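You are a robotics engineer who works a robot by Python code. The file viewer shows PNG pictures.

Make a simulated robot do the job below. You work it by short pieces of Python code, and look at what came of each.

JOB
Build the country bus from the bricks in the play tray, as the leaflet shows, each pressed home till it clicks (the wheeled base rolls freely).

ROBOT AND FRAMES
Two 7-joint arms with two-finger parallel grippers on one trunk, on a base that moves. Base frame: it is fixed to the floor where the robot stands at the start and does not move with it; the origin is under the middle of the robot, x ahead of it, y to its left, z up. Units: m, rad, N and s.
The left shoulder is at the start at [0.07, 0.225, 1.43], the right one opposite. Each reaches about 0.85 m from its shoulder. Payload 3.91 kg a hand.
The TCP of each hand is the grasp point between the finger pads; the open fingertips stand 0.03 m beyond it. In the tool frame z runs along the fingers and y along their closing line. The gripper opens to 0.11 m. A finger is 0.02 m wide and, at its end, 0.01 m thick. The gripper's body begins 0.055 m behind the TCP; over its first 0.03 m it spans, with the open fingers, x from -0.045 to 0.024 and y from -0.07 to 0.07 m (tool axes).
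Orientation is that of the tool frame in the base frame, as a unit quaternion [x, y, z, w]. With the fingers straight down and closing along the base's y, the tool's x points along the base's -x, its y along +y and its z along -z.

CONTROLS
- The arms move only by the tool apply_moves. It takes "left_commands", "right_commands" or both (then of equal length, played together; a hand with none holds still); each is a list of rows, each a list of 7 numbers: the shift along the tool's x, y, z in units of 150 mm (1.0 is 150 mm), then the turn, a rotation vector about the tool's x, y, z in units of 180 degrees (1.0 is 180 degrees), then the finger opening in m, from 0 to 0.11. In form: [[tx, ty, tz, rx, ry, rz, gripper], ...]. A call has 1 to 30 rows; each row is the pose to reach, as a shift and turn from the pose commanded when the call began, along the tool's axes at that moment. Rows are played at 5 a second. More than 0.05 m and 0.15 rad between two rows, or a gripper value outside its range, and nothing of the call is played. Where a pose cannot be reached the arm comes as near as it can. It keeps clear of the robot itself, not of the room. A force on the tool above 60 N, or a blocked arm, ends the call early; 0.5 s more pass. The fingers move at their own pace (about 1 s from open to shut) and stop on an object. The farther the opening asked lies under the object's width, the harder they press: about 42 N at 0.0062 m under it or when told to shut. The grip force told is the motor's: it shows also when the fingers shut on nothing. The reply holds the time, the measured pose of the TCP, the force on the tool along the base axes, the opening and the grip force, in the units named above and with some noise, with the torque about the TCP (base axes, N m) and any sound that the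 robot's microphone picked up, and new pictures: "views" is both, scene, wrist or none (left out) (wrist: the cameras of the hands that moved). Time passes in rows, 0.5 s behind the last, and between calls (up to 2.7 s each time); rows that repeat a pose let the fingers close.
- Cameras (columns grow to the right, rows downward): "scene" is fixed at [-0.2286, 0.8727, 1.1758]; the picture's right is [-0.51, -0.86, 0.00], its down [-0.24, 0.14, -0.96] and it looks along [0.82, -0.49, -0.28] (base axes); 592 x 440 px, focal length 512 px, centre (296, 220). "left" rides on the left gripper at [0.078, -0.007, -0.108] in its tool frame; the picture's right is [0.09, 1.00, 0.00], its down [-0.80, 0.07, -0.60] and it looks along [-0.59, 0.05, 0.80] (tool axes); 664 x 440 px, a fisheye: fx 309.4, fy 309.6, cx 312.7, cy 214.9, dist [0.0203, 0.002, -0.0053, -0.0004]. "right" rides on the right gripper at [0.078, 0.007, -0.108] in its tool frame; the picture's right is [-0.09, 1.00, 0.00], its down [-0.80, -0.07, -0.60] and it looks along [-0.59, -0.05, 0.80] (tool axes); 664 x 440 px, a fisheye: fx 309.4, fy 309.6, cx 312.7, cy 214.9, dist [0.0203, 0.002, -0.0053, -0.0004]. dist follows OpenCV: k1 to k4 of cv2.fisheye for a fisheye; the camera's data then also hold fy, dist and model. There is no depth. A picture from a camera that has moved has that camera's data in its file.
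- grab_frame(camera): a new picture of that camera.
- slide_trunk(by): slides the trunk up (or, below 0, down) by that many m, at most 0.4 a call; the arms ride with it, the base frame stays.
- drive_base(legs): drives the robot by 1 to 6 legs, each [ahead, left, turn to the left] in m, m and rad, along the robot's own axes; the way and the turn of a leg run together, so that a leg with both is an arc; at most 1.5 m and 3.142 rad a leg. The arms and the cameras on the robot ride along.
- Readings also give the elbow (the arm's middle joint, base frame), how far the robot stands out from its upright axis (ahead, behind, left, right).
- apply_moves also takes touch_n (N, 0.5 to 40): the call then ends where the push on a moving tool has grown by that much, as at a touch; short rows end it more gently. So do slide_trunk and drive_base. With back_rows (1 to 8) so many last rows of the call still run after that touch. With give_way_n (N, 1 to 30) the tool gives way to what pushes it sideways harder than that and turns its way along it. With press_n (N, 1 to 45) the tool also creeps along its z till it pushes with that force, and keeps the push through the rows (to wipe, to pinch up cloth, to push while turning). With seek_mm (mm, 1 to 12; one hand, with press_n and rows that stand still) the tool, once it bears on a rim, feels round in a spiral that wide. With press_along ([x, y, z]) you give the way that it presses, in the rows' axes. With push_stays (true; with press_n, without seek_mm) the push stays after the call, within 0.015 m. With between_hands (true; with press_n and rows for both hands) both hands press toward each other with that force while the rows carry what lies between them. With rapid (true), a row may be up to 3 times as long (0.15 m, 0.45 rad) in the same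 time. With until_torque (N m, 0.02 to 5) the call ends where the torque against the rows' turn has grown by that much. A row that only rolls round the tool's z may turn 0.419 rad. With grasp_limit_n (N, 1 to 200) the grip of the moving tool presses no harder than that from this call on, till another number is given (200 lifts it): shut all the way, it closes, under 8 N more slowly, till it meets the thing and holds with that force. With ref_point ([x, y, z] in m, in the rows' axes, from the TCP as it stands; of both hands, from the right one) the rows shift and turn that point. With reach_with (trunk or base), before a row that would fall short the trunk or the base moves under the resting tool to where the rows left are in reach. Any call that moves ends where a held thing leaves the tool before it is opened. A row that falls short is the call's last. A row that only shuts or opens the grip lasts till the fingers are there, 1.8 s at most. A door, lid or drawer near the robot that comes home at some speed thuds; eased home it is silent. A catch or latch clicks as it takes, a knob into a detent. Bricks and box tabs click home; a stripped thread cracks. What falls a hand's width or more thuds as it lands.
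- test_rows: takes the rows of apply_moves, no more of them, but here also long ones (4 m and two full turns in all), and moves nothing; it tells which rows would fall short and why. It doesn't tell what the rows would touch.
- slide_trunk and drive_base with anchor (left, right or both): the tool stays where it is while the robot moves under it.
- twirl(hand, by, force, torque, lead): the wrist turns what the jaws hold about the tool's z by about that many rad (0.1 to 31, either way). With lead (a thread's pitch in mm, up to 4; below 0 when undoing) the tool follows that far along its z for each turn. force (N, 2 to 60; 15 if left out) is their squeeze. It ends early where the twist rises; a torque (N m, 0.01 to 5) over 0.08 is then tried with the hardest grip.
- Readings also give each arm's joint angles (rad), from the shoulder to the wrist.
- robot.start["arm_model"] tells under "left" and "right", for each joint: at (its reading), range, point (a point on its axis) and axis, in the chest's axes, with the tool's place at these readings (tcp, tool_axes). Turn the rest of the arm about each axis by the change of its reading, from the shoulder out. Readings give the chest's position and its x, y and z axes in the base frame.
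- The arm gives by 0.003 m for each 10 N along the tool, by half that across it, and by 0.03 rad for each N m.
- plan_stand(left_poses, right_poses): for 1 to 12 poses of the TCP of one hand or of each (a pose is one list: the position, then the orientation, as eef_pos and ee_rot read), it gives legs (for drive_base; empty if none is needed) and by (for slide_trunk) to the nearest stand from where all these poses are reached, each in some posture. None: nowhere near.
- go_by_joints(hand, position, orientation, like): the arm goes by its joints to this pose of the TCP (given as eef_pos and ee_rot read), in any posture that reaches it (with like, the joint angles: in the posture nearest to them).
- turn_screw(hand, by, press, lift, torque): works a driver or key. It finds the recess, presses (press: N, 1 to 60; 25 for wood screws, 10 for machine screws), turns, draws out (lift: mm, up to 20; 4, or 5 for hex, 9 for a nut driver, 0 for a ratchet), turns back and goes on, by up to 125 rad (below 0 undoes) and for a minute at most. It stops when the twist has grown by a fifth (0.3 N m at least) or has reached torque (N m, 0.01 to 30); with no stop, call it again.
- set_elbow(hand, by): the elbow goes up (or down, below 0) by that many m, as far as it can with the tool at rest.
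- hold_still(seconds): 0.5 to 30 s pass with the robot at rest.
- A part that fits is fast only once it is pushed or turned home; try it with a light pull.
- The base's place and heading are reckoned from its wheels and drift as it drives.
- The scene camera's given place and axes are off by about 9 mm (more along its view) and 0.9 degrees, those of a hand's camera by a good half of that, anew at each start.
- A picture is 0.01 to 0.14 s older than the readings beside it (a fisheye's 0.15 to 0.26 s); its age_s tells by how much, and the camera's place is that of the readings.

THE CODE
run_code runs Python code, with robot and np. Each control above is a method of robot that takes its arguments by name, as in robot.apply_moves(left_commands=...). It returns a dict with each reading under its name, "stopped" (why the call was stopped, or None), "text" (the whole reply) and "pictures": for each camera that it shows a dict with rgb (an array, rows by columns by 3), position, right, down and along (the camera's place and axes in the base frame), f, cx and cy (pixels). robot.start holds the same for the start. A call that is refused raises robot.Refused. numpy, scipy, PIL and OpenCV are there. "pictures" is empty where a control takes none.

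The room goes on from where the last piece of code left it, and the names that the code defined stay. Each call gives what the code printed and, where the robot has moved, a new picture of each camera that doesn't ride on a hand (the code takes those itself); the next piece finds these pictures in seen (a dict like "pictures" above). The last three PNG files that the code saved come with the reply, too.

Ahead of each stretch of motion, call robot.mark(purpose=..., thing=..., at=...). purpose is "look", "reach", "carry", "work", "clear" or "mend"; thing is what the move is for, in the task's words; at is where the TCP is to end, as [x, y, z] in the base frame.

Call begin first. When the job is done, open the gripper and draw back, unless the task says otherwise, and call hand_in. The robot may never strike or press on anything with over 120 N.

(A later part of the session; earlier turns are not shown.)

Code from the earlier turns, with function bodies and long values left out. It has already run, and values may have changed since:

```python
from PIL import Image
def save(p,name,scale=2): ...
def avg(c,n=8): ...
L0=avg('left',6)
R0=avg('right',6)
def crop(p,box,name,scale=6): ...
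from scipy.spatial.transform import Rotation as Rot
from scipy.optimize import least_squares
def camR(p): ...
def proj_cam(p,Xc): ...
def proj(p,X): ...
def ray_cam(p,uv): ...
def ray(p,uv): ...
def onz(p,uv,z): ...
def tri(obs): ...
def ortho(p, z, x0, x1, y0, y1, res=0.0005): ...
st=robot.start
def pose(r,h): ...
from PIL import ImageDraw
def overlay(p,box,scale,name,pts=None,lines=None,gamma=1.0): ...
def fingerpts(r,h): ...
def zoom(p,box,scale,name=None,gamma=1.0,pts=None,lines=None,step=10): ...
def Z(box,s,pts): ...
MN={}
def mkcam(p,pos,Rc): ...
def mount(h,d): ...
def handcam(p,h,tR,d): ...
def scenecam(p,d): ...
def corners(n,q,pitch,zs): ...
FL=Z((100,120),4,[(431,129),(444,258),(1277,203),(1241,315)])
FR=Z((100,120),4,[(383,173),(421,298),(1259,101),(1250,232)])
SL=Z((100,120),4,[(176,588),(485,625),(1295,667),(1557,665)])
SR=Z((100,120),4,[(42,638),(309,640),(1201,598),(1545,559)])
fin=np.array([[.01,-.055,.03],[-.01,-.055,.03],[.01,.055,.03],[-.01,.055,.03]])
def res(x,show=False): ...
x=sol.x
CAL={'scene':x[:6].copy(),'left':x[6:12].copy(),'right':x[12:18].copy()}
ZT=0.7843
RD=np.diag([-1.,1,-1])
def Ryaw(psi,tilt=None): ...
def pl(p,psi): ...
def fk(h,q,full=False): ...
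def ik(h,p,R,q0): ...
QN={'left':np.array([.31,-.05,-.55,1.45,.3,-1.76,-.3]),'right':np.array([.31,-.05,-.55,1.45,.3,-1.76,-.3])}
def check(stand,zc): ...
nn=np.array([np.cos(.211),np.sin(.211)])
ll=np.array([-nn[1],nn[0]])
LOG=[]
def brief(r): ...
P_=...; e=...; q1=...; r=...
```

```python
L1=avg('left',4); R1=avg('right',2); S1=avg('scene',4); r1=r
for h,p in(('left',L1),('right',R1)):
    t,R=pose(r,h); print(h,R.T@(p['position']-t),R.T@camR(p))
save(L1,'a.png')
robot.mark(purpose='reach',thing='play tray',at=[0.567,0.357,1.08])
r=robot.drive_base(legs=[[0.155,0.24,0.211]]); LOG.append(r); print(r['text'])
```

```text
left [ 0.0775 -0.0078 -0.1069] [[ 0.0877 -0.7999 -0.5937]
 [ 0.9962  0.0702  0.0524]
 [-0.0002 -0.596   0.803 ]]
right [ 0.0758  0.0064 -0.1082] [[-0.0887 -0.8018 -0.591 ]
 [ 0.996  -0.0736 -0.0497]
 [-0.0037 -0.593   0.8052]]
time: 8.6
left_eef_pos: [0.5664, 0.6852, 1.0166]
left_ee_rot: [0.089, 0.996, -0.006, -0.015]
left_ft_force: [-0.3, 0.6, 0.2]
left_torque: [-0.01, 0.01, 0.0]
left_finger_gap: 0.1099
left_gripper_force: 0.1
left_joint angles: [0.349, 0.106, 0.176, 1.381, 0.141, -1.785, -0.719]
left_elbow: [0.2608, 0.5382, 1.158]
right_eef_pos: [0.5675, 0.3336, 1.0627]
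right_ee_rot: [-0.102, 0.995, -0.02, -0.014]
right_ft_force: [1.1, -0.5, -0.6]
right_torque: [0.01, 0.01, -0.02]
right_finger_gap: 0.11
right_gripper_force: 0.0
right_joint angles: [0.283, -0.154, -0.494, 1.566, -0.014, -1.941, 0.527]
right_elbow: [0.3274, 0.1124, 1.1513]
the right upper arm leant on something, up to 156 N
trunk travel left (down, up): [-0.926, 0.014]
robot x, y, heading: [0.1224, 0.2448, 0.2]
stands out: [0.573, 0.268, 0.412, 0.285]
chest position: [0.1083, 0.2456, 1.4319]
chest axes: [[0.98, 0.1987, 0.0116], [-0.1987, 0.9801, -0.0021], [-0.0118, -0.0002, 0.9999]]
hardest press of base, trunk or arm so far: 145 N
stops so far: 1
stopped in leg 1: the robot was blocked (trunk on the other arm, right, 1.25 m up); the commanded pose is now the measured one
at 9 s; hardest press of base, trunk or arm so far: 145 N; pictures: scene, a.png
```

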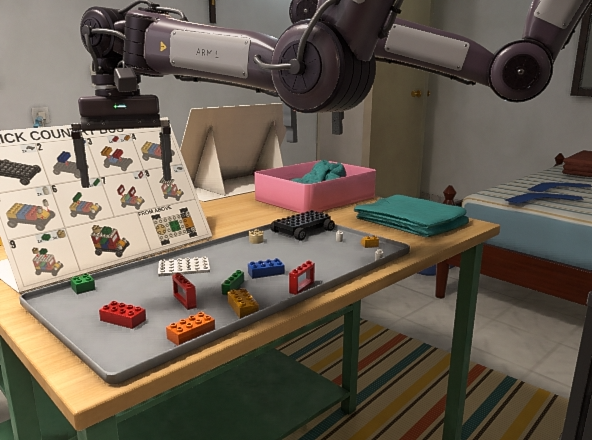

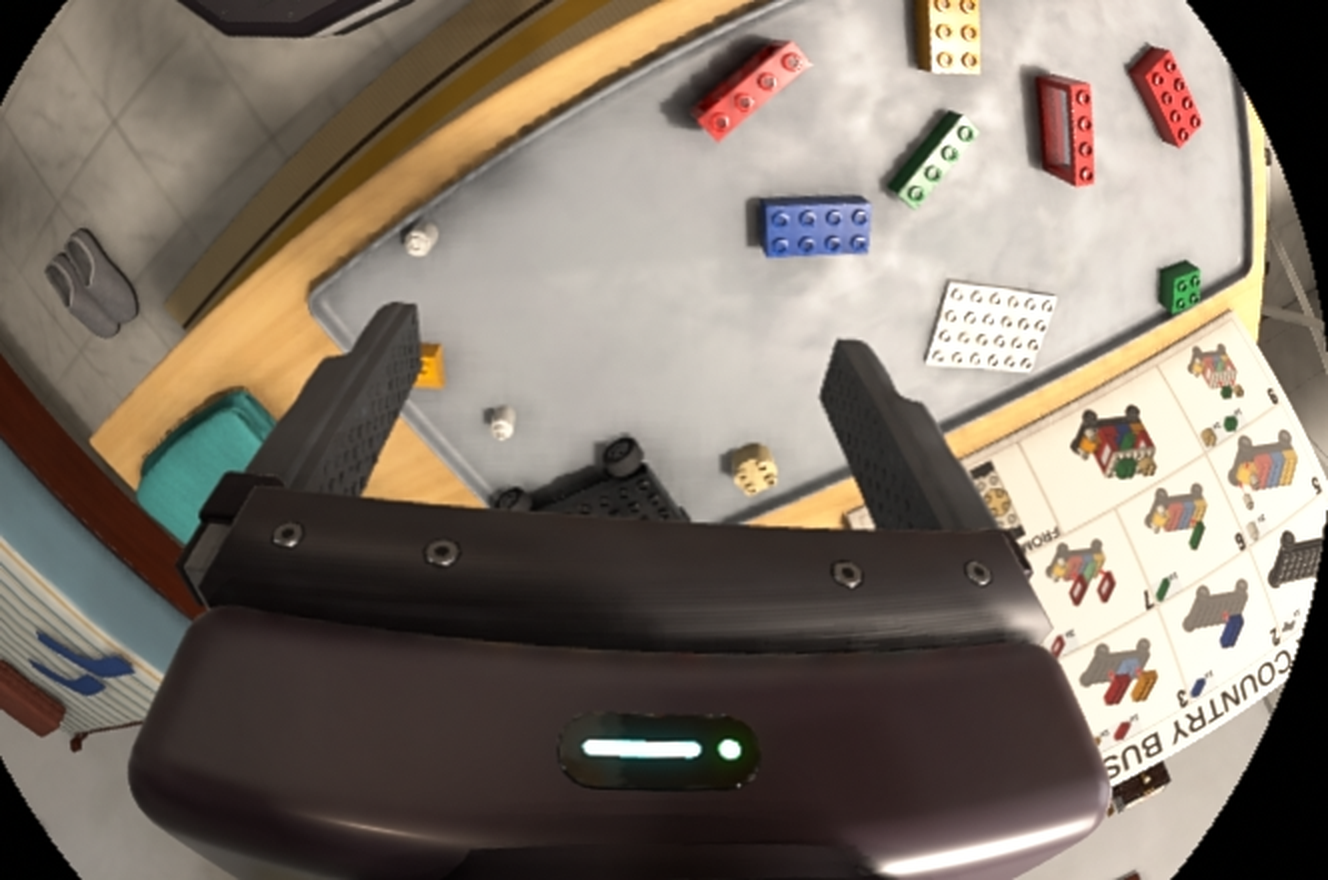

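```python
r=robot.hold_still(seconds=1.0); LOG.append(r); print(r['text'])
L2=avg('left',4); R2=avg('right',4); S2=avg('scene',4); r2=r
for h,p in(('left',L2),('right',R2)):
    t,R=pose(r,h); print(h,R.T@(p['position']-t))
save(L2,'a.png'); save(R2,'b.png')
```

```text
time: 9.6
left_eef_pos: [0.567, 0.6839, 1.0178]
left_ee_rot: [0.088, 0.996, -0.005, -0.014]
left_ft_force: [-0.5, 0.8, 0.6]
left_mean force: [0.01, -0.11, -0.03]
left_torque: [-0.01, -0.02, 0.05]
left_finger_gap: 0.1099
left_gripper_force: 0.0
left_joint angles: [0.347, 0.106, 0.176, 1.382, 0.141, -1.787, -0.719]
left_elbow: [0.2595, 0.5381, 1.155]
right_eef_pos: [0.5675, 0.332, 1.062]
right_ee_rot: [-0.101, 0.995, -0.017, -0.013]
right_ft_force: [0.5, -0.2, -0.1]
right_mean force: [0.02, 0.11, -0.24]
right_torque: [0.0, -0.01, -0.01]
right_finger_gap: 0.11
right_gripper_force: 0.0
right_joint angles: [0.281, -0.154, -0.494, 1.569, -0.016, -1.943, 0.525]
right_elbow: [0.3274, 0.1124, 1.1513]
the right upper arm leant on something, up to 20 N
trunk travel left (down, up): [-0.926, 0.014]
robot x, y, heading: [0.1225, 0.2448, 0.198]
stands out: [0.573, 0.268, 0.411, 0.286]
chest position: [0.1101, 0.2446, 1.4314]
chest axes: [[0.98, 0.1985, 0.0112], [-0.1985, 0.9801, -0.0011], [-0.0112, -0.0011, 0.9999]]
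hardest press of base, trunk or arm so far: 145 N
stops so far: 1
left [ 0.0772 -0.0071 -0.1088]
right [ 0.0742  0.0074 -0.1094]
at 10 s; hardest press of base, trunk or arm so far: 145 N; pictures: scene, a.png, b.png
```

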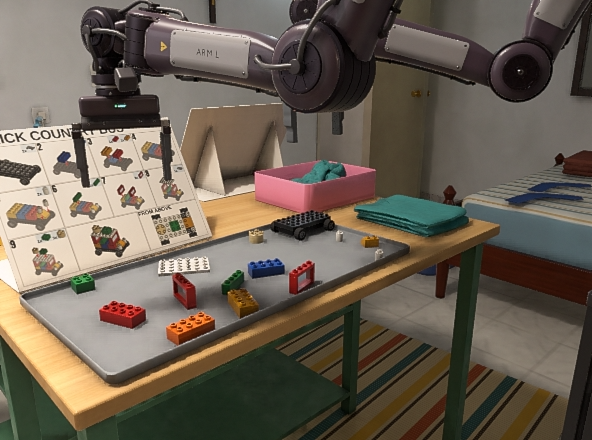

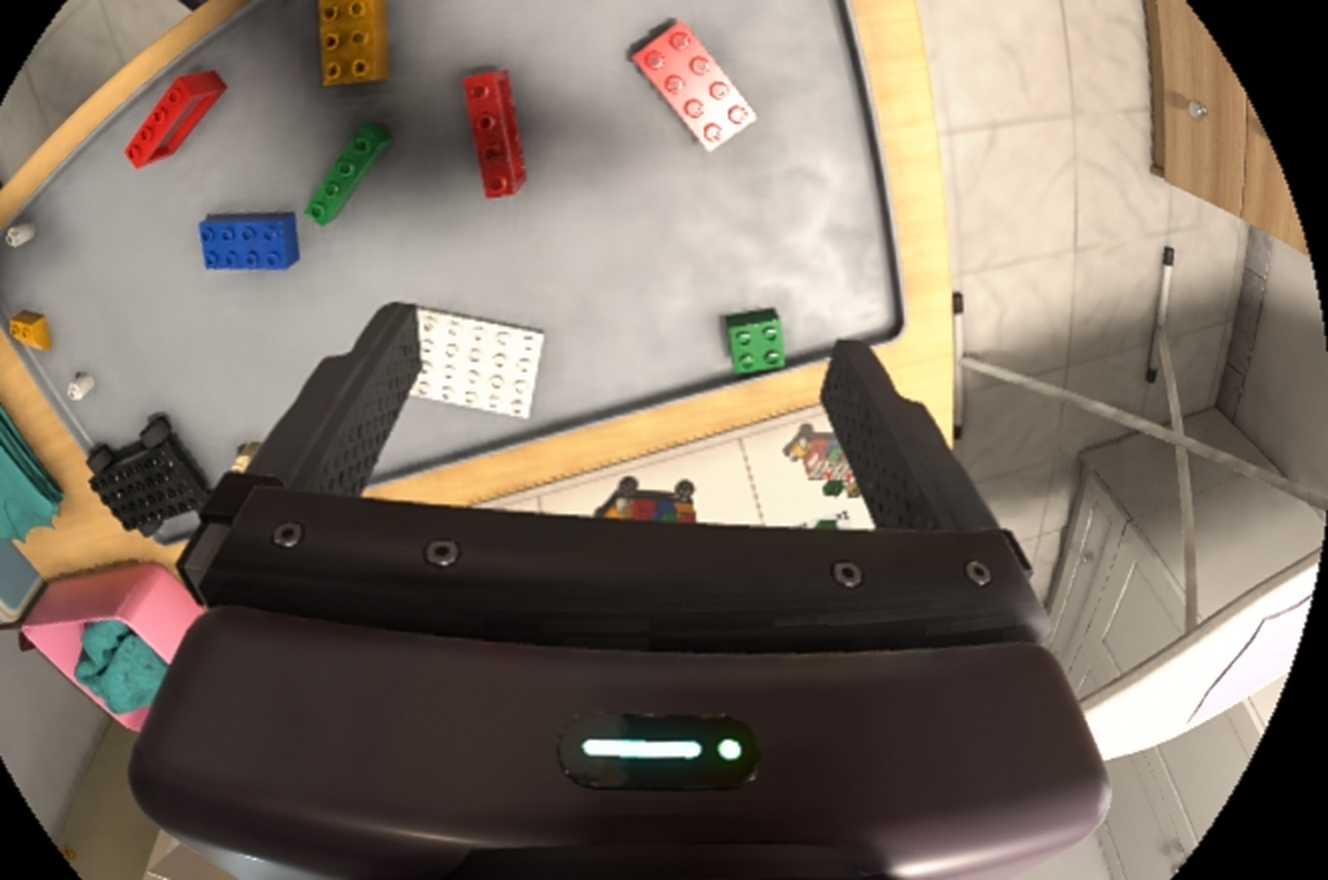

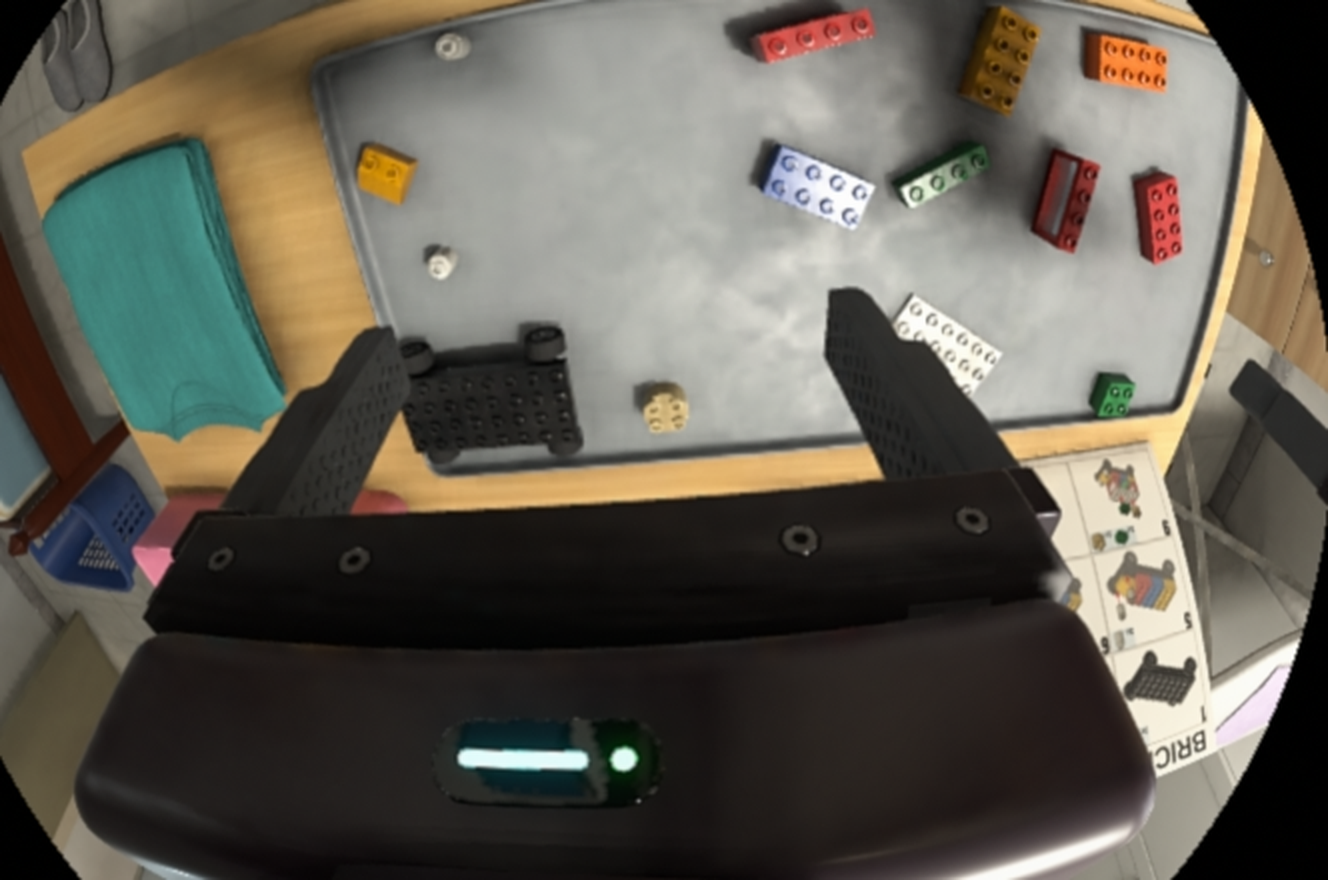

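```python
zoom(R2,(185,150,310,245),10,'a.png',gamma=.45)
zoom(L2,(35,195,120,280),10,'b.png',gamma=.45)
zoom(L1,(235,205,360,270),10,'c.png',gamma=.45)
```

```text
at 10 s; hardest press of base, trunk or arm so far: 145 N; pictures: a.png, b.png, c.png
```

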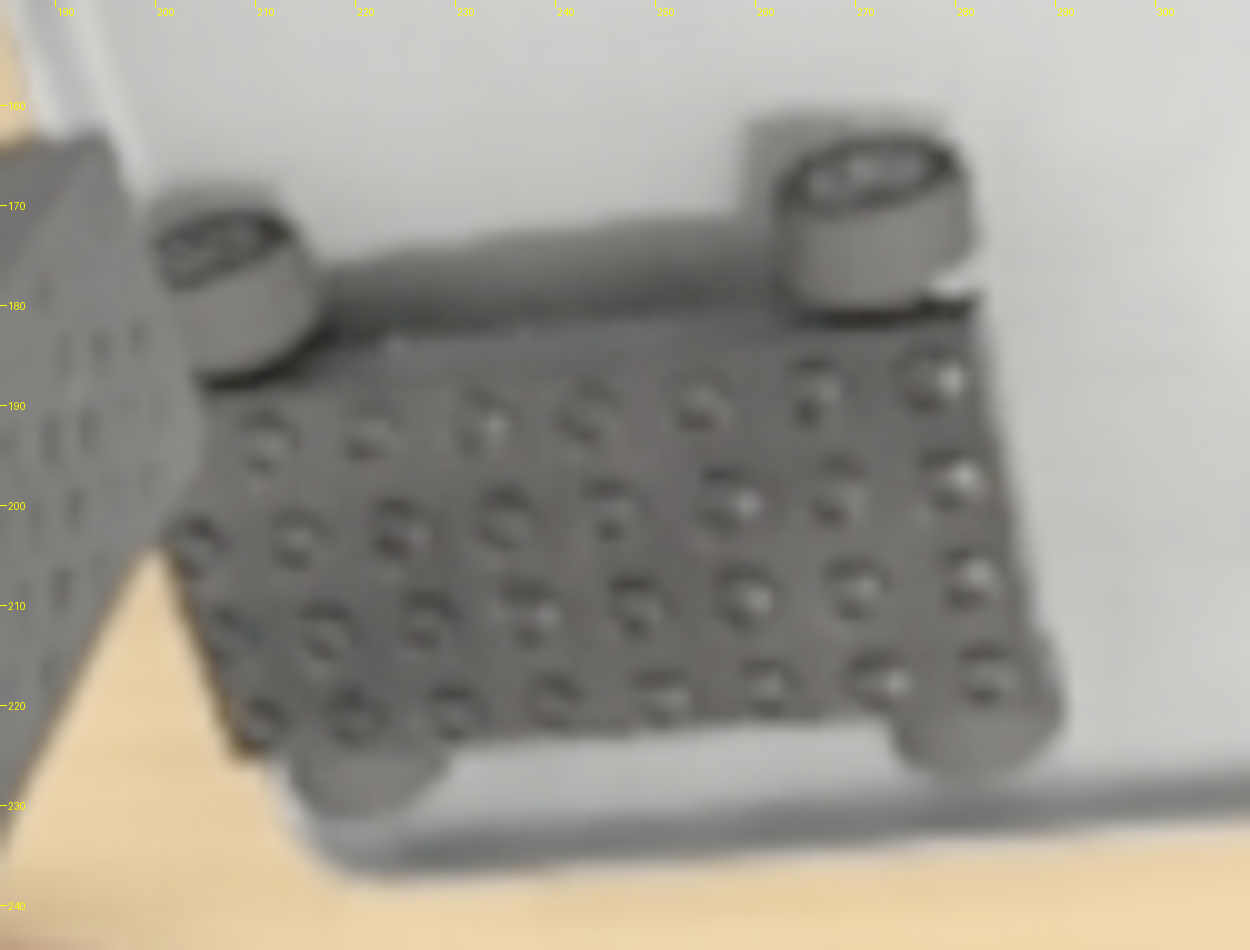

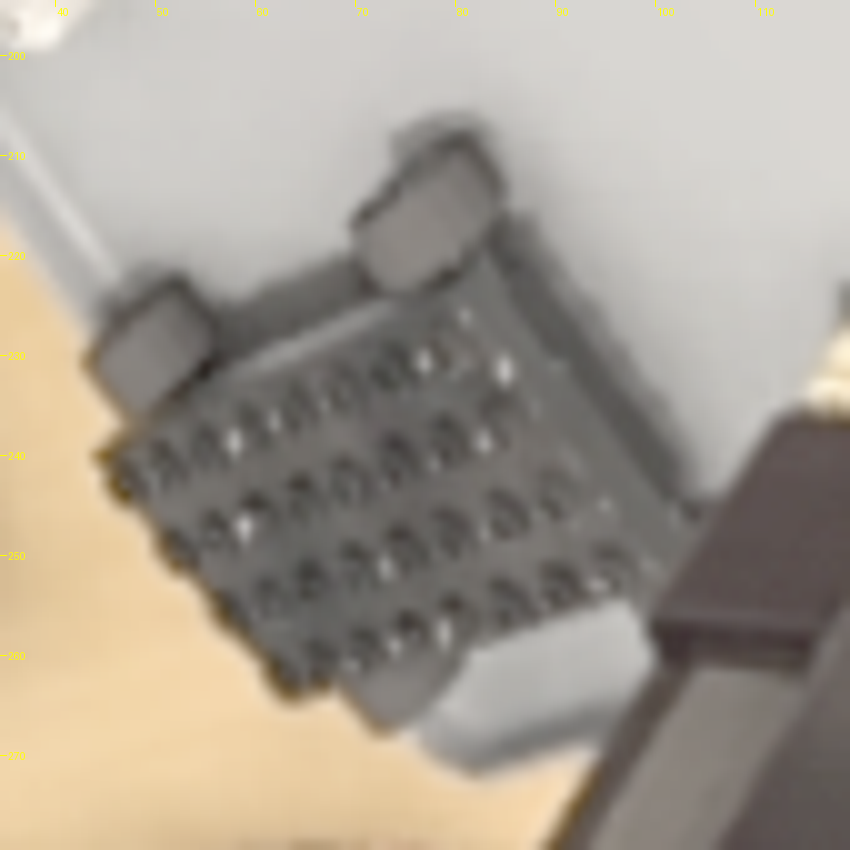

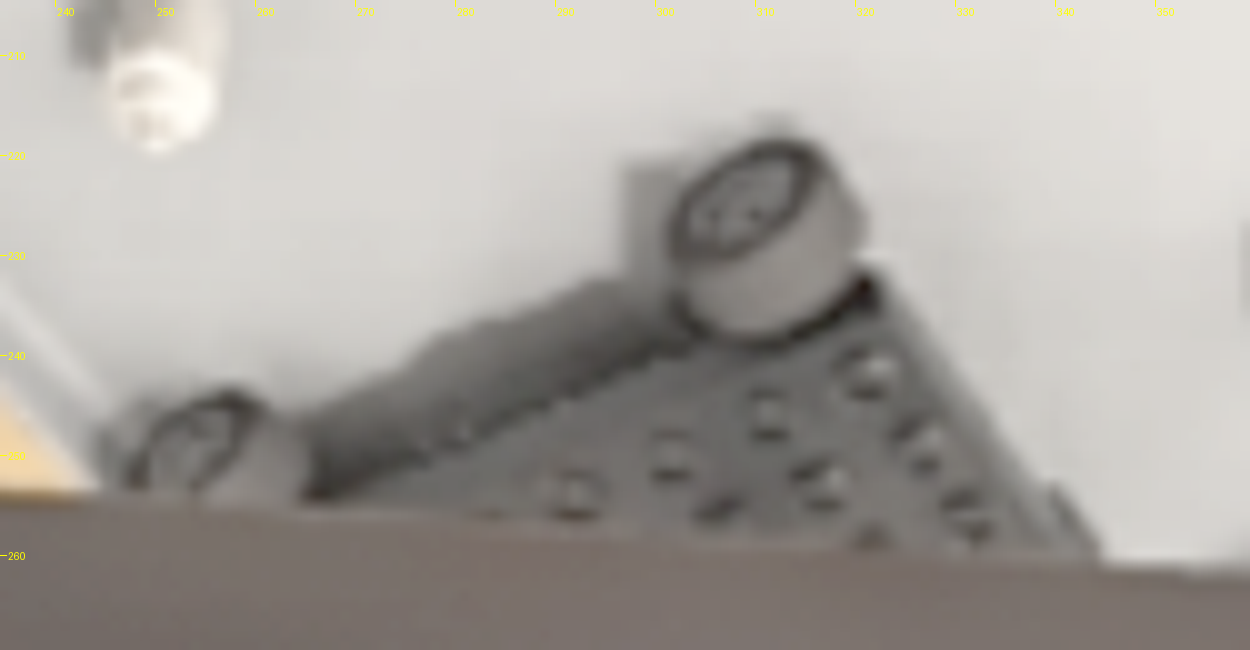

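```python
from scipy.ndimage import map_coordinates, gaussian_filter
PIT=.016; GEO=dict(rs=.0048,hs=.0036,gap=.0002,hb=.031,tb=.0096,rw=.014,ax=.049,w0=.034,w1=.048,lip=.0036)
class Model:
    def __init__(s): s.P=[];s.T=[];s.N1=[];s.N2=[];s.K=[];s.boxes=[];s.cyl=[]
    def seg(s,a,b,n1,n2,kind,step=.002,end=.0015):
        a=np.array(a,float);b=np.array(b,float);L=np.linalg.norm(b-a);t=(b-a)/L
        for u in np.linspace(end,L-end,max(2,int(L/step))):
            s.P.append(a+u*t);s.T.append(t);s.N1.append(n1);s.N2.append(n2);s.K.append(kind)
    def box(s,x0,x1,y0,y1,z0,z1,bottom=True):
        s.boxes.append((np.array([x0,y0,z0]),np.array([x1,y1,z1])))
        c=[(x0,y0),(x1,y0),(x1,y1),(x0,y1)]; n=[(0,-1,0),(1,0,0),(0,1,0),(-1,0,0)]
        for i in range(4):
            a,b=c[i],c[(i+1)%4]
            s.seg((*a,z1),(*b,z1),n[i],(0,0,1),0)
            if bottom: s.seg((*a,z0),(*b,z0),n[i],(0,0,-1),1)
            if z1-z0>.008: s.seg((*a,z0),(*a,z1),n[i],n[i-1],2)
    def circle(s,c,r,kind,n=12,axis=2,sign=1):
        e=np.eye(3); u,v,w=e[(axis+1)%3],e[(axis+2)%3],e[axis]*sign
        for a in np.arange(n)*2*np.pi/n:
            d=np.cos(a)*u+np.sin(a)*v
            s.P.append(np.array(c)+r*d);s.T.append(-np.sin(a)*u+np.cos(a)*v);s.N1.append(d);s.N2.append(w);s.K.append(kind)
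    def studs(s,xs,ys,z):
        for x_ in xs:
            for y_ in ys:
                s.circle((x_,y_,z+GEO['hs']),GEO['rs'],3); q=GEO['rs']*.85
                s.boxes.append((np.array([x_-q,y_-q,z]),np.array([x_+q,y_+q,z+GEO['hs']])))
    def done(s):
        for k in('P','T','N1','N2','K'): setattr(s,k,np.array(getattr(s,k),float))
        s.B0=np.array([b[0] for b in s.boxes]);s.B1=np.array([b[1] for b in s.boxes]); return s
grid=lambda n:(np.arange(n)-(n-1)/2)*PIT
def brick(a,b,h):
    m=Model(); x_=a*PIT/2-GEO['gap']; y_=b*PIT/2-GEO['gap']; m.box(-x_,x_,-y_,y_,0,h); m.studs(grid(a),grid(b),h); m.h=h; return m.done()
def roundb(a):
    m=Model(); r=a*PIT/2-GEO['gap']; h=.0192; m.circle((0,0,h),r,0,24*a); m.circle((0,0,0),r,1,24*a,sign=-1); m.cyl.append((r,0,h))
    m.boxes.append((np.array([-.75*r,-.75*r,0]),np.array([.75*r,.75*r,h]))); m.studs(grid(a),grid(a),h); m.h=h; return m.done()
def slopeb():
    m=Model(); a=PIT-GEO['gap']; h=.0192; lp=GEO['lip']; ns=np.array([h-lp,0,a]); ns/=np.linalg.norm(ns); up=(0,0,1); dn=(0,0,-1)
    m.seg((-a,-a,h),(-a,a,h),(-1,0,0),up,0); m.seg((0,-a,h),(0,a,h),ns,up,2); m.seg((a,-a,lp),(a,a,lp),ns,(1,0,0),0)
    m.seg((-a,-a,0),(-a,a,0),(-1,0,0),dn,1); m.seg((a,-a,0),(a,a,0),(1,0,0),dn,1)
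    for sy in(-1,1):
        n=(0,sy,0); m.seg((-a,sy*a,h),(0,sy*a,h),n,up,0); m.seg((0,sy*a,h),(a,sy*a,lp),n,ns,0); m.seg((-a,sy*a,0),(a,sy*a,0),n,dn,1); m.seg((-a,sy*a,0),(-a,sy*a,h),n,(-1,0,0),2)
    m.boxes+=[(np.array([-a,-a,0]),np.array([0,a,h])),(np.array([0,-a,0]),np.array([a/2,a,(h+lp)/2-.0005]))]; m.studs([-PIT/2],grid(2),h); m.h=h; return m.done()
def baseb():   # origin: middle of the top face
    m=Model(); g=GEO; x_=4*PIT-g['gap']; y_=2*PIT-g['gap']; m.box(-x_,x_,-y_,y_,-g['tb'],0); m.studs(grid(8),grid(4),0); zc_=g['rw']-g['hb']
    for sx in(-1,1):
        for sy in(-1,1):
            m.circle((sx*g['ax'],sy*g['w1'],zc_),g['rw'],4,24,axis=1,sign=sy); m.circle((sx*g['ax'],sy*g['w0'],zc_),g['rw'],4,24,axis=1,sign=-sy)
            ys=sorted((sy*g['w0'],sy*g['w1']))
            for qx,qz in((.7,.7),(.92,.38),(.38,.92)):
                m.boxes.append((np.array([sx*g['ax']-qx*g['rw'],ys[0],zc_-qz*g['rw']]),np.array([sx*g['ax']+qx*g['rw'],ys[1],zc_+qz*g['rw']])))
    m.h=0; return m.done()
def build_models():
    global M
    M={n:brick(2,4,.0192) for n in('blue','red','yellow','orange')}
    M.update(green14=brick(1,4,.0192),win1=brick(1,4,.0384),win2=brick(1,4,.0384),plate=brick(6,4,.0064),green22=brick(2,2,.0192),tan=roundb(2),wh1=roundb(1),wh2=roundb(1),slope=slopeb(),base=baseb())
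build_models()
def TR(x_,y_,z_,yaw): return np.array([x_,y_,z_],float),Rot.from_euler('z',yaw,degrees=True).as_matrix()
def mul(A,B): return A[0]+A[1]@B[0],A[1]@B[1]
def inv(A): return -A[1].T@A[0],A[1].T
def dT(d): return np.array(d[:3],float),Rot.from_rotvec(d[3:]).as_matrix()
def hit(o,X,B0,B1,eps=3e-4):
    d=X-o; L=np.linalg.norm(d,axis=1); d=d/L[:,None]; d=np.where(np.abs(d)<1e-9,1e-9,d)
    t0=(B0[None]+5e-5-o)/d[:,None]; t1=(B1[None]-5e-5-o)/d[:,None]
    tn=np.minimum(t0,t1).max(2); tf=np.maximum(t0,t1).min(2)
    return ((tn<tf)&(tf>0)&(tn<L[:,None]-eps)).any(1)
def handboxes(gap,m=.0012):
    g=gap/2; B=[([-.05,-.072,-.2],[.0245,.072,-.0535])]
    for s in(-1,1):
        for z0,z1,th in((-.06,.008,.016),(0,.03,.010)):
            ys=sorted((s*(g-m),s*(g+th+m))); B.append(([-.01-m,ys[0],z0],[.01+m,ys[1],z1+m]))
    return np.array([b[0] for b in B]),np.array([b[1] for b in B])
def samples(name,poses,cam,hand=None,kinds=(0,1,2,3,4)):
    m=M[name]; T=poses[name]; o=T[1].T@(cam['position']-T[0]); v=o-m.P; v/=np.linalg.norm(v,axis=1,keepdims=True)
    a=(v*m.N1).sum(1); b=(v*m.N2).sum(1)
    ok=((a>.05)|(b>.05))&~((np.abs(a)<.08)&(m.K!=3))&~((np.abs(b)<.08))&np.isin(m.K,kinds)
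    P=m.P[ok];Tn=m.T[ok];K=m.K[ok]
    if 2 in kinds:
        for r,z0,z1 in m.cyl:
            D=np.hypot(*o[:2])
            if D>r*2:
                for s in(-1,1):
                    an=np.arctan2(o[1],o[0])+s*np.arccos(r/D); zz=np.linspace(z0+.003,z1-.002,8)
                    P=np.r_[P,np.c_[np.full(8,r*np.cos(an)),np.full(8,r*np.sin(an)),zz]];Tn=np.r_[Tn,np.tile([0,0,1.],(8,1))];K=np.r_[K,[2]*8]
    X=T[0]+P@T[1].T; keep=np.ones(len(X),bool)
    for n2,T2 in poses.items():
        if np.linalg.norm(T2[0]-T[0])>.16 or len(X)==0: continue
        keep&=~hit(T2[1].T@(cam['position']-T2[0]),(X-T2[0])@T2[1],M[n2].B0,M[n2].B1,1e-3 if n2==name else 3e-4)
    if hand is not None and len(X):
        (t,R),gap=hand; keep&=~hit(R.T@(cam['position']-t),(X-t)@R,*handboxes(gap))
    uv=proj(cam,X); Hh,Ww=cam['rgb'].shape[:2]
    keep&=(uv[:,0]>4)&(uv[:,0]<Ww-5)&(uv[:,1]>4)&(uv[:,1]<Hh-5)
    if cam.get('model')=='fisheye': keep&=np.hypot(uv[:,0]-cam['cx'],uv[:,1]-cam['cy'])<345
    return P[keep],Tn[keep],K[keep]
def prep(p):
    if 'g' not in p:
        f=p.get('f32',p['rgb'].astype(np.float32)); p['g']=[gaussian_filter(f[...,c],.5) for c in range(3)]
    return p['g']
def match(cam,T,P,Tn,rng_=3.,thr=2.5):
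    X=T[0]+P@T[1].T; uv=proj(cam,X); t=proj(cam,X+1e-4*Tn@T[1].T)-uv; t/=np.linalg.norm(t,axis=1,keepdims=True)+1e-12; n=np.c_[-t[:,1],t[:,0]]
    s=np.arange(-rng_-1,rng_+1.01,.25); G=prep(cam); prof=0
    for o in(-.8,0,.8):
        Q=uv[:,None]+n[:,None]*s[None,:,None]+o*t[:,None]
        prof=prof+np.stack([map_coordinates(g,[Q[...,1],Q[...,0]],order=1,mode='nearest') for g in G],-1)/3
    gr=np.linalg.norm(prof[:,4:]-prof[:,:-4],axis=2); sc=s[2:-2]
    pk=(gr[:,1:-1]>=gr[:,:-2])&(gr[:,1:-1]>gr[:,2:]); w=gr[:,1:-1]*pk*np.exp(-.5*(sc[1:-1]/(rng_*.6))**2); i=w.argmax(1)+1; k=np.arange(len(i))
    a,b,c=gr[k,i-1],gr[k,i],gr[k,i+1]; off=sc[i]+.25*.5*(a-c)/(a-2*b+c-1e-9)
    ok=(w.max(1)>0)&(b>thr)
    return uv+n*off[:,None],n,ok,b
def draw(cam,poses,names_,hand,box,scale,name,gamma=1.,kinds=(0,1,2,3,4)):
    pts=[]
    for n in names_:
        P,_,_=samples(n,poses,cam,hand,kinds); T=poses[n]
        if len(P): pts.append(proj(cam,T[0]+P@T[1].T))
    pts=np.vstack(pts)
    if box is None:
        Hh,Ww=cam['rgb'].shape[:2]; box=(max(0,int(pts[:,0].min())-12),max(0,int(pts[:,1].min())-12),min(Ww,int(pts[:,0].max())+12),min(Hh,int(pts[:,1].max())+12))
        scale=max(1,min(scale,1300//(box[2]-box[0]),1000//(box[3]-box[1])))
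    im=zoom(cam,box,scale,None,gamma,step=20); d=ImageDraw.Draw(im)
    for u,v in pts:
        x_,y_=(u+.5-box[0])*scale,(v+.5-box[1])*scale; d.rectangle((x_-.6,y_-.6,x_+.6,y_+.6),fill=(0,255,255))
    if name: im.save(name)
    return im
MNOM={'left':(np.array([.078,-.007,-.108]),MN['left'][1]),'right':(np.array([.078,.007,-.108]),MN['right'][1])}
cR2=handcam(R2,'right',pose(r2,'right'),CAL['right']); cL2=handcam(L2,'left',pose(r2,'left'),CAL['left']); cL1=handcam(L1,'left',pose(r1,'left'),CAL['left'])
for z in(.812,.818,.824):
    A=onz(cR2,Z((185,150),10,[(938,380),(988,680),(262,722),(268,442)]),z); print(z,A.mean(0),np.linalg.norm(A[0]-A[1]),np.linalg.norm(A[1]-A[2]),np.degrees(np.arctan2(*(A[2]-A[1])[1::-1])))
print('studs',tri([(cR2,Z((185,150),10,[(262,722)])[0]),(cL2,Z((35,195),10,[(290,680)])[0])]),tri([(cR2,Z((185,150),10,[(938,380)])[0]),(cL1,Z((235,205),10,[(868,372)])[0])]))
for nm,uv in dict(blue=(409.5,94),tan=(333,206),wh1=(219.5,133),wh2=(224,24),g22=(558,200)).items(): print(nm,onz(cR2,[uv],ZT+.0192))
print('slope',onz(cR2,[(180.5,79),(204,89)],ZT+.0192),onz(cR2,[(184.5,71),(208,80)],ZT))
print('L2: g22',onz(cL2,[(366,163),(390,162),(392,184.5),(367,187)],ZT+.0192),'win2',onz(cL2,[(239,45),(248,93)],ZT+.042),'blue',onz(cL2,[(120,122)],ZT+.0192))
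```

```text
0.812 [0.7437 0.2514 0.812 ] 0.049274497860743845 0.11204097939170705 -77.94884118104706
0.818 [0.7396 0.2528 0.818 ] 0.04844907267502622 0.11016411711532752 -77.94884118104699
0.824 [0.7354 0.2541 0.824 ] 0.047623647489308696 0.10828725483894786 -77.94884118104703
studs (array([0.7796, 0.1991, 0.816 ]), [array([-0. ,  1.5]), array([-0.2, -1.2])]) (array([0.7016, 0.2959, 0.821 ]), [array([-1.9, -1.1]), array([2.1, 0.4])])
blue [[0.561  0.4435 0.8035]]
tan [[0.7329 0.3756 0.8035]]
wh1 [[0.6414 0.2152 0.8035]]
wh2 [[0.5036 0.2183 0.8035]]
g22 [[0.6648 0.7526 0.8035]]
slope [[0.5719 0.1633 0.8035]
 [0.5841 0.195  0.8035]] [[0.5649 0.1605 0.7843]
 [0.5763 0.1934 0.7843]]
L2: g22 [[0.6516 0.7374 0.8035]
 [0.652  0.7663 0.8035]
 [0.683  0.7701 0.8035]
 [0.6844 0.7387 0.8035]] win2 [[0.5034 0.6175 0.8263]
 [0.5525 0.619  0.8263]] blue [[0.5629 0.445  0.8035]]
at 10 s; hardest press of base, trunk or arm so far: 145 N; pictures: none, as the robot has not moved
```

```python
def mkview(p,h,r,pre=False,names_=None):
    Rt=camR(p)@MNOM[h][1].T; Tp=(p['position']-Rt@MNOM[h][0],Rt)
    return dict(p=p,h=h,Te=pose(r,h),Tp=Tp,gap=r[h+'_finger_gap'],pre=pre,names=names_,d=np.zeros(6))
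VIEWS=[mkview(L0,'left',st,True),mkview(R0,'right',st,True),mkview(L1,'left',r1,True),mkview(L2,'left',r2),mkview(R2,'right',r2)]
for v in VIEWS: prep(v['p'])
# mounts relative to MNOM
MC={h:np.r_[MN[h][0]+CAL[h][:3]-MNOM[h][0],CAL[h][3:]] for h in('left','right')}
PARTS=dict(blue=[.561,.4435,-10.5-90+180*0],yellow=[.4523,.5455,-97.4],orange=[.4167,.646,14],red=[.512,.7194,-55.4],green14=[.5344,.5236,41.9],win1=[.472,.421,28.2],
  win2=[.528,.618,-88],plate=[.6653,.5665,-108.5],green22=[.6675,.753,-88],tan=[.7329,.3756,0],wh1=[.6414,.2152,0],wh2=[.5036,.2183,0],slope=[.5856,.1716,-19],base=[.7396,.2528,-78])
PARTS['blue'][2]=-10.5
PARTS={k:np.array(v,float) for k,v in PARTS.items()}
ODO=np.array([.0025,.0037,0.]); SRC='Te'
def viewcam(v,mc=None,d=None,odo=None):
    mc=MC[v['h']] if mc is None else mc; d=v['d'] if d is None else d; odo=ODO if odo is None else odo
    T=mul(v[SRC],dT(d))
    if v['pre']:
        c_=np.array([.58,.45,0]); Rz=Rot.from_euler('z',odo[2]).as_matrix(); T=mul((c_+[odo[0],odo[1],0]-Rz@c_,Rz),T)
    m=MNOM[v['h']]; C=mul(T,(m[0]+mc[:3],m[1]@Rot.from_rotvec(mc[3:]).as_matrix()))
    return mkcam(v['p'],*C),(T,v['gap'])
def partposes(PP=None,zt=None):
    PP=PARTS if PP is None else PP; zt=ZT if zt is None else zt
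    return {n:TR(q[0],q[1],zt+(GEO['hb'] if n=='base' else 0),q[2]) for n,q in PP.items()}
KW={0:1.,1:.4,2:.6,3:.4,4:.3}
def fingerres(h,mc,scr):
    m=MNOM[h]; c=mkcam(L0 if h=='left' else R0,m[0]+mc[:3],m[1]@Rot.from_rotvec(mc[3:]).as_matrix())
    S_=np.array([[scr[0],y,scr[1]] for y in(-scr[3],-scr[2],scr[2],scr[3])])
    return np.r_[(proj(c,fin)-(FL if h=='left' else FR)).ravel()/1.,(proj(c,S_)-(SL if h=='left' else SR)).ravel()/.3]
SCR=x[22:26].copy()
def bundle(views,rngs=(4,3,2,1.5),sp=.0007,sr=.003,show=True):
    global ZT,ODO,SCR
    nm=list(PARTS)
    for rg_ in rngs:
        poses=partposes(); obs=[]
        for v in views:
            cam,hand=viewcam(v); o=[]
            for n in (v['names'] or nm):
                if n in('base',): continue
                P,Tn,K=samples(n,poses,cam,hand,(0,1,2) if n not in('tan',) else (0,2))
                if len(P)<6: continue
                uv,nr,ok,b=match(cam,poses[n],P,Tn,rg_); w=np.array([KW[int(k)] for k in K])*np.minimum(1,b/15)
                o.append((n,P[ok],uv[ok],nr[ok],w[ok]))
            obs.append(o)
        def unpack(z):
            return {'left':z[:6],'right':z[6:12]},z[12],z[13:16],z[16:20],dict(zip(nm,z[20:20+3*len(nm)].reshape(-1,3))),z[20+3*len(nm):].reshape(-1,6)
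        def f(z,rep=False):
            mc,zt,odo,scr,PP,D=unpack(z); ps=partposes(PP,zt); R_=[]
            for v,o,d in zip(views,obs,D):
                cam,_=viewcam(v,mc[v['h']],d,odo)
                X=np.vstack([ps[n][0]+P@ps[n][1].T for n,P,_,_,_ in o]); e=((proj(cam,X)-np.vstack([a[2] for a in o]))*np.vstack([a[3] for a in o])).sum(1)
                if rep: print(v['h'],len(e),'med px %.2f'%np.median(np.abs(e)),'d',d[:3]*1000,d[3:]*1000)
                e=e*np.concatenate([a[4] for a in o])/.4
                R_.append(np.sign(e)*np.sqrt(np.log1p(e*e))*.5); R_.append(d/np.r_[[sp]*3,[sr]*3])
            for h in mc: R_+=[fingerres(h,mc[h],scr),mc[h]/np.r_[[.005]*3,[.009]*3]]
            R_.append(np.concatenate([(PP[n]-PARTS[n])/[.02,.02,20] for n in nm]))
            return np.concatenate(R_)
        z0=np.r_[MC['left'],MC['right'],ZT,ODO,SCR,np.concatenate([PARTS[n] for n in nm]),np.concatenate([v['d'] for v in views])]
        s=least_squares(f,z0,x_scale='jac',max_nfev=12)
        mc,ZT,ODO,SCR,PP,D=unpack(s.x); MC.update(mc); PARTS.update(PP)
        for v,d in zip(views,D): v['d']=d
    if show:
        f(s.x,True); print('cost',s.cost,'MC',MC,'ZT',ZT,'ODO',ODO)
import time; t0=time.time()
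bundle(VIEWS); print(time.time()-t0)
for n in PARTS: print(n,PARTS[n])
cam,hand=viewcam(VIEWS[4]); draw(cam,partposes(),list(PARTS),hand,(160,0,610,245),4,'a.png',.6)
cam,hand=viewcam(VIEWS[3]); draw(cam,partposes(),list(PARTS),hand,(0,0,420,280),4,'b.png',.6)
```

```text
left 1326 med px 0.23 d [-0.208  -0.1354 -0.7927] [-1.0723 -0.1585 -0.4781]
right 1050 med px 0.26 d [0.2765 0.0899 0.1197] [-0.3816  0.717  -0.0604]
left 1306 med px 0.23 d [-0.0468  0.0654  0.5706] [-0.4096 -1.2954 -1.4473]
left 1041 med px 0.23 d [ 0.5505 -0.1487  0.052 ] [1.3778 1.9835 2.5037]
right 1187 med px 0.20 d [-0.5721 -0.0631  0.0516] [-0.29    1.2231  1.1507]
cost 268.06570234912755 MC {'left': array([-0.0005, -0.0014, -0.0022,  0.0035,  0.0062, -0.0004]), 'right': array([-0.0079,  0.0038,  0.0017,  0.008 , -0.0051, -0.0045])} ZT 0.7812882743827937 ODO [ 0.0025  0.0026 -0.0009]
15.204026222229004
blue [  0.5613   0.4438 -11.0249]
yellow [  0.452    0.5459 -97.5349]
orange [ 0.4159  0.6475 13.9217]
red [  0.5118   0.722  -55.4319]
green14 [ 0.5348  0.5242 40.5817]
win1 [ 0.4717  0.42   27.3719]
win2 [  0.5249   0.6179 -87.9649]
plate [   0.6671    0.5676 -108.4808]
green22 [  0.6649   0.7528 -83.1685]
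tan [ 0.7341  0.3745 -0.0828]
wh1 [0.6417 0.2134 0.0194]
wh2 [ 0.5017  0.2168 -0.0654]
slope [  0.5846   0.1732 -20.0915]
base [  0.7396   0.2528 -78.    ]
at 10 s; hardest press of base, trunk or arm so far: 145 N; pictures: a.png, b.png
```

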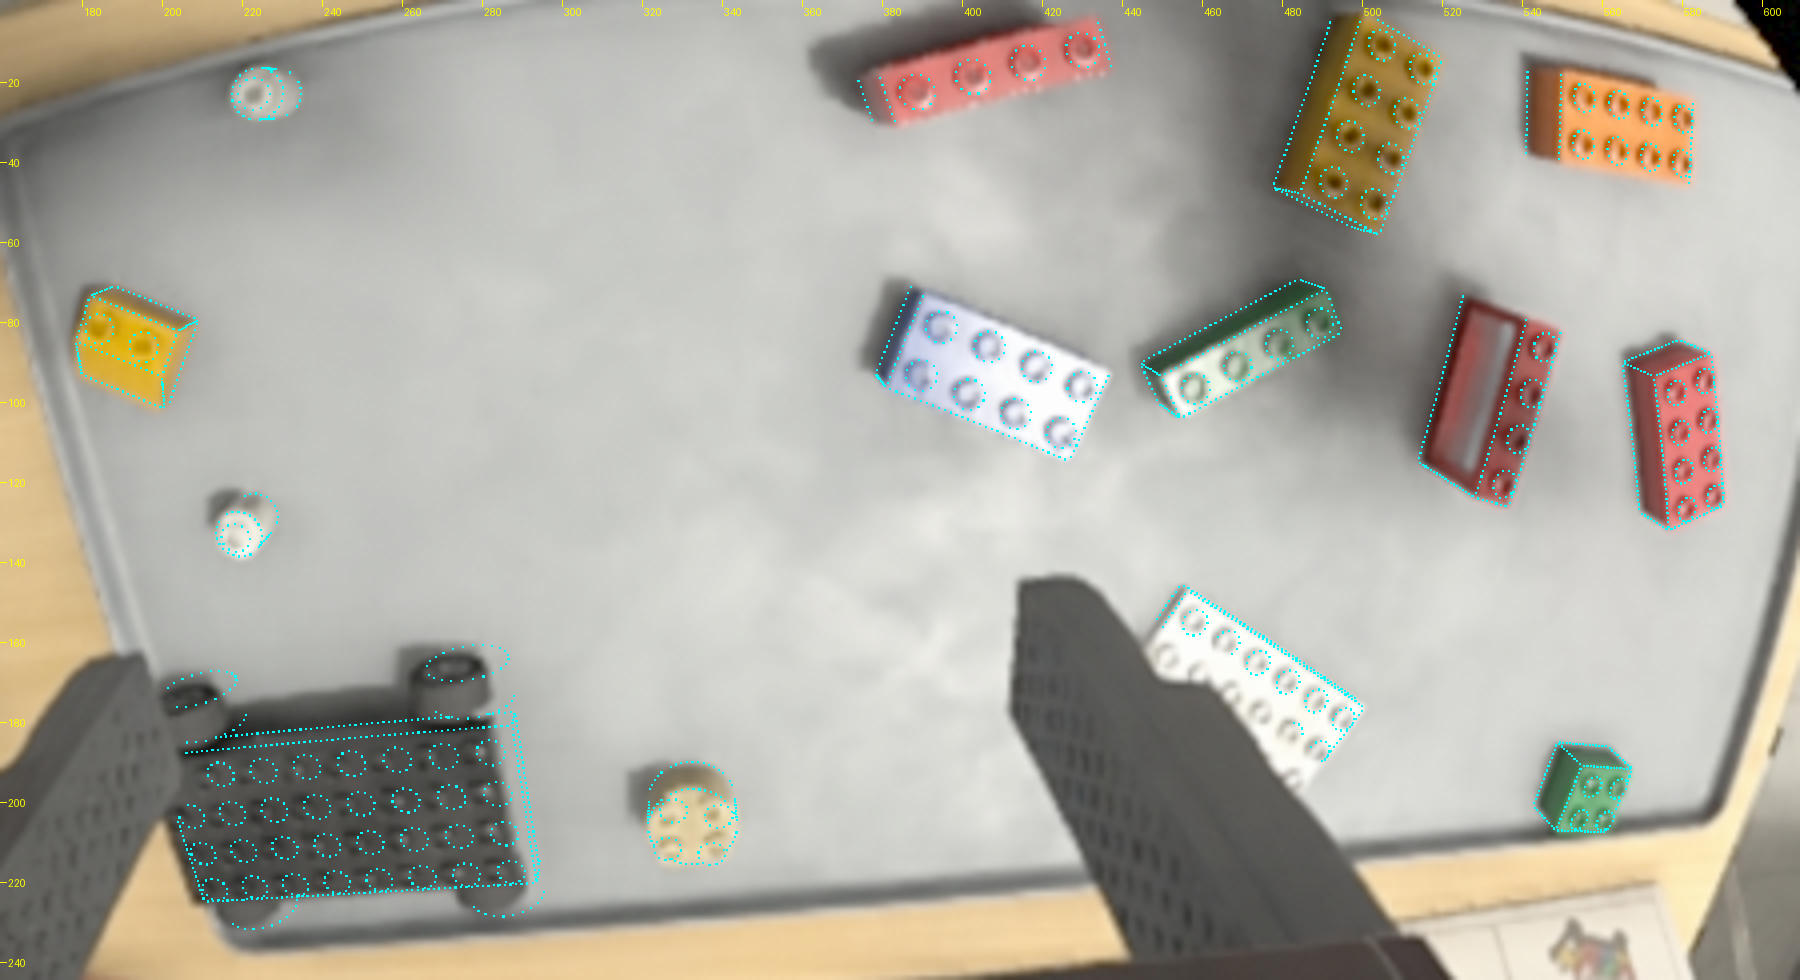

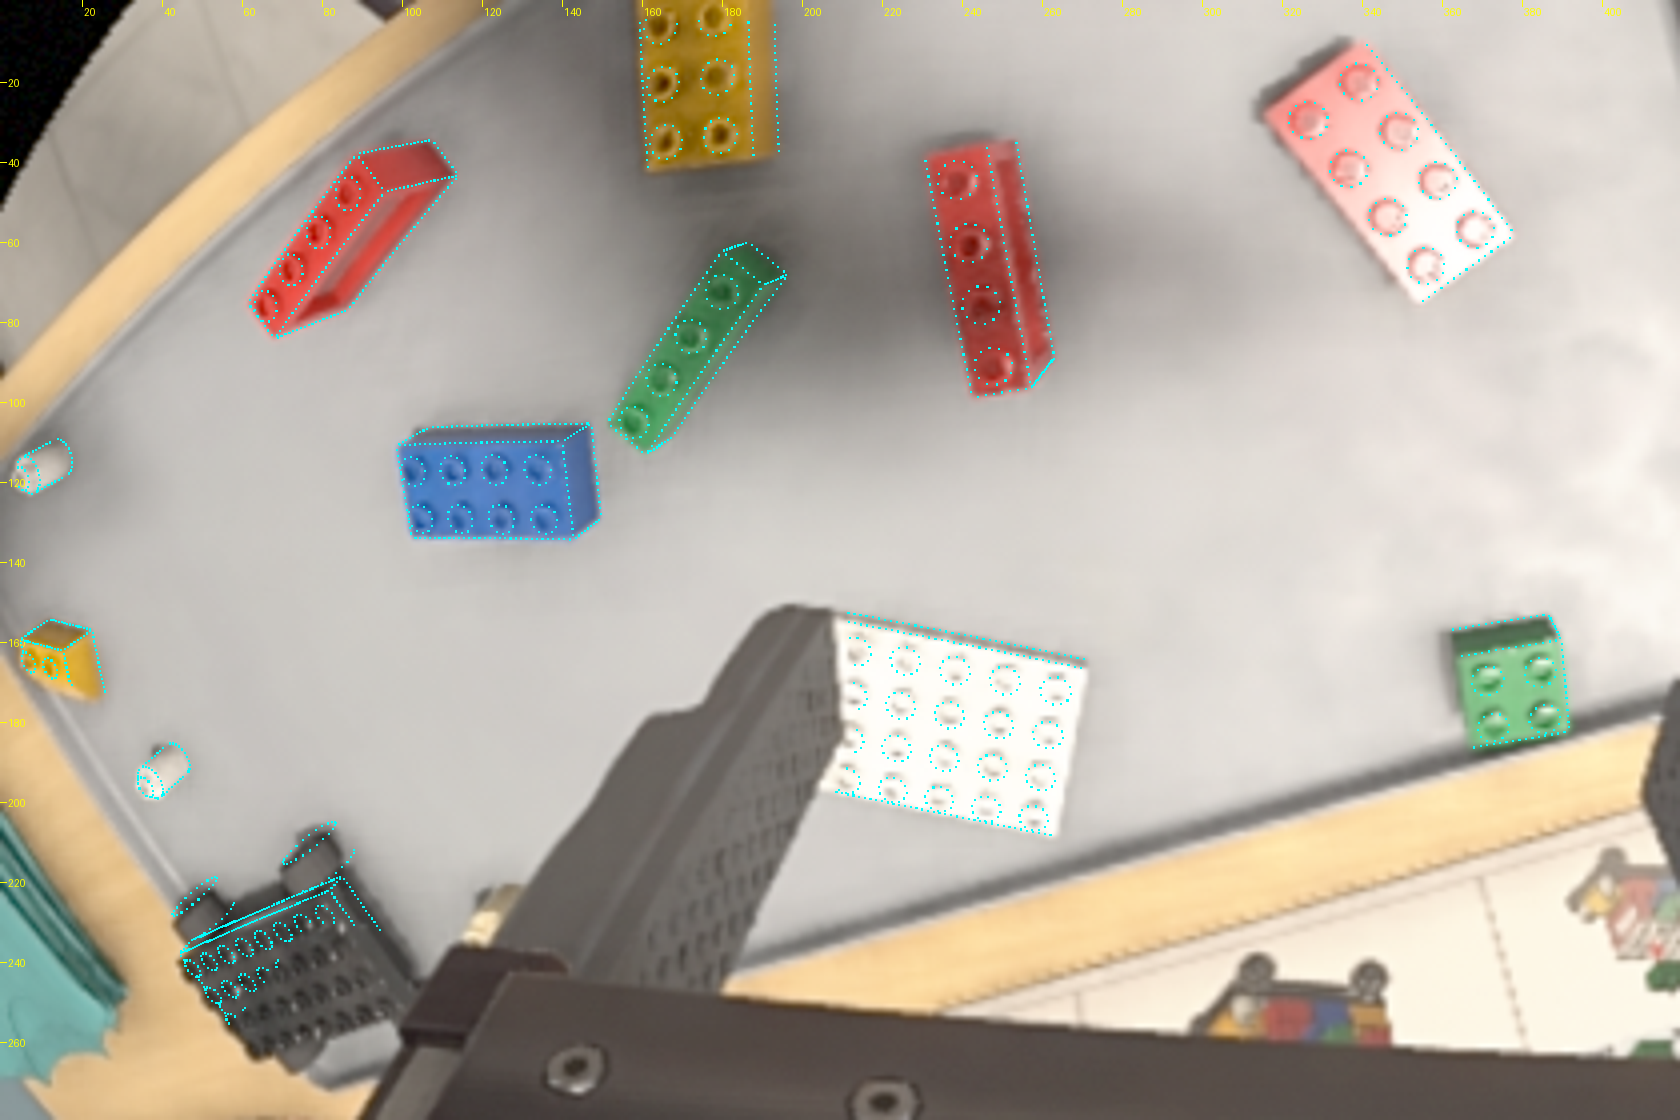

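```python
for v in VIEWS:
    E=mul(inv(v['Te']),v['Tp']); print(v['h'],'Te->Tp',E[0]*1000,Rot.from_matrix(E[1]).as_rotvec()*1000,' fitted d',v['d']*1000)
def fitpart(name,views,poses,free=(0,1,5),rngs=(4,3,2,1.5),kinds=(0,1,2,3,4),kw=None,prior=None,group=None,quiet=False):
    # refines poses[name] (and the parts in group with it); free: indices of (x,y,z,rx,ry,rz) in the part's own axes
    kw=kw or KW; poses=dict(poses); group=group or [name]; free=list(free)
    rel={n:mul(inv(poses[name]),poses[n]) for n in group}; Tstart=poses[name]
    for rg_ in rngs:
        obs=[]
        for cam,hand in views:
            for n in group:
                P,Tn,K=samples(n,poses,cam,hand,kinds)
                if len(P)<3: continue
                uv,nr,ok,b=match(cam,poses[n],P,Tn,rg_); w=np.array([kw[int(k)] for k in K])*np.minimum(1,b/12)
                obs.append((cam,(rel[n][0]+P@rel[n][1].T)[ok],uv[ok],nr[ok],w[ok]))
        T0=poses[name]
        def mk(z):
            d=np.zeros(6); d[free]=z; return mul(T0,dT(d))
        def f(z,raw=False):
            T=mk(z); e=np.concatenate([((proj(c_,T[0]+P@T[1].T)-uv)*nr).sum(1)*(1 if raw else w/.4) for c_,P,uv,nr,w in obs])
            if raw: return e
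            e=np.sign(e)*np.sqrt(np.log1p(e*e))*.5
            D=mul(inv(Tstart),T); dd=np.r_[D[0],Rot.from_matrix(D[1]).as_rotvec()]
            return np.r_[e,dd/(np.array([.02]*3+[.3]*3) if prior is None else np.array(prior))]
        s=least_squares(f,np.zeros(len(free)),x_scale=np.array([.001]*3+[.02]*3)[free],max_nfev=20)
        T=mk(s.x)
        for n in group: poses[n]=mul(T,rel[n])
    e=f(s.x,True); sd=np.sqrt(np.diag(np.linalg.inv(s.jac.T@s.jac)))
    if not quiet: print(name,'n',len(e),'med px %.2f'%np.median(np.abs(e)),'pos',T[0],'ypr',np.round(Rot.from_matrix(T[1]).as_euler('zyx',degrees=True),2),'sd',np.round(sd*1000,2))
    return poses
vv=[viewcam(VIEWS[i]) for i in(2,3,4)]
for z in(.812,.815):
    A=onz(vv[2][0],Z((185,150),10,[(938,380),(988,680),(262,722)]),z); print(z,(A[0]+A[2])/2,np.linalg.norm(A[0]-A[1]),np.linalg.norm(A[1]-A[2]))
PS=partposes(); PS['base']=TR(*((A[0]+A[2])/2)[:2],.8114,-78)
PS=fitpart('base',vv,PS,free=(0,1,2,5),kinds=(0,3),rngs=(2,1.5,1.5))
ims=[draw(c_,PS,['base'],h_,None,7,None,.45) for c_,h_ in vv]
o=Image.new('RGB',(sum(i.width for i in ims),max(i.height for i in ims))); u=0
for i in ims: o.paste(i,(u,0)); u+=i.width
o.save('a.png')
```

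```text
left Te->Tp [-0.3832 -0.3168 -0.3306] [ 0.  0. -0.]  fitted d [-0.208  -0.1354 -0.7927 -1.0723 -0.1585 -0.4781]
right Te->Tp [-2.     -0.7162 -0.1128] [ 0. -0. -0.]  fitted d [ 0.2765  0.0899  0.1197 -0.3816  0.717  -0.0604]
left Te->Tp [-0.5034 -0.9603  1.0732] [0.4307 0.1974 1.132 ]  fitted d [-0.0468  0.0654  0.5706 -0.4096 -1.2954 -1.4473]
left Te->Tp [-0.4179 -0.4419 -0.4885] [0.6241 3.6234 3.8843]  fitted d [ 0.5505 -0.1487  0.052   1.3778  1.9835  2.5037]
right Te->Tp [-3.6935 -0.2887 -1.3265] [ 7.1356  1.0976 -0.5299]  fitted d [-0.5721 -0.0631  0.0516 -0.29    1.2231  1.1507]
0.812 [0.7425 0.2472 0.812 ] 0.0489108746765227 0.1116124615299776
0.815 [0.7405 0.2479 0.815 ] 0.04850098689382341 0.11067711566506075
base n 793 med px 0.42 pos [0.7425 0.2473 0.8113] ypr [-77.71   0.    -0.  ] sd [0.27 0.31 0.48 3.65]
at 10 s; hardest press of base, trunk or arm so far: 145 N; pictures: none, as the robot has not moved
```

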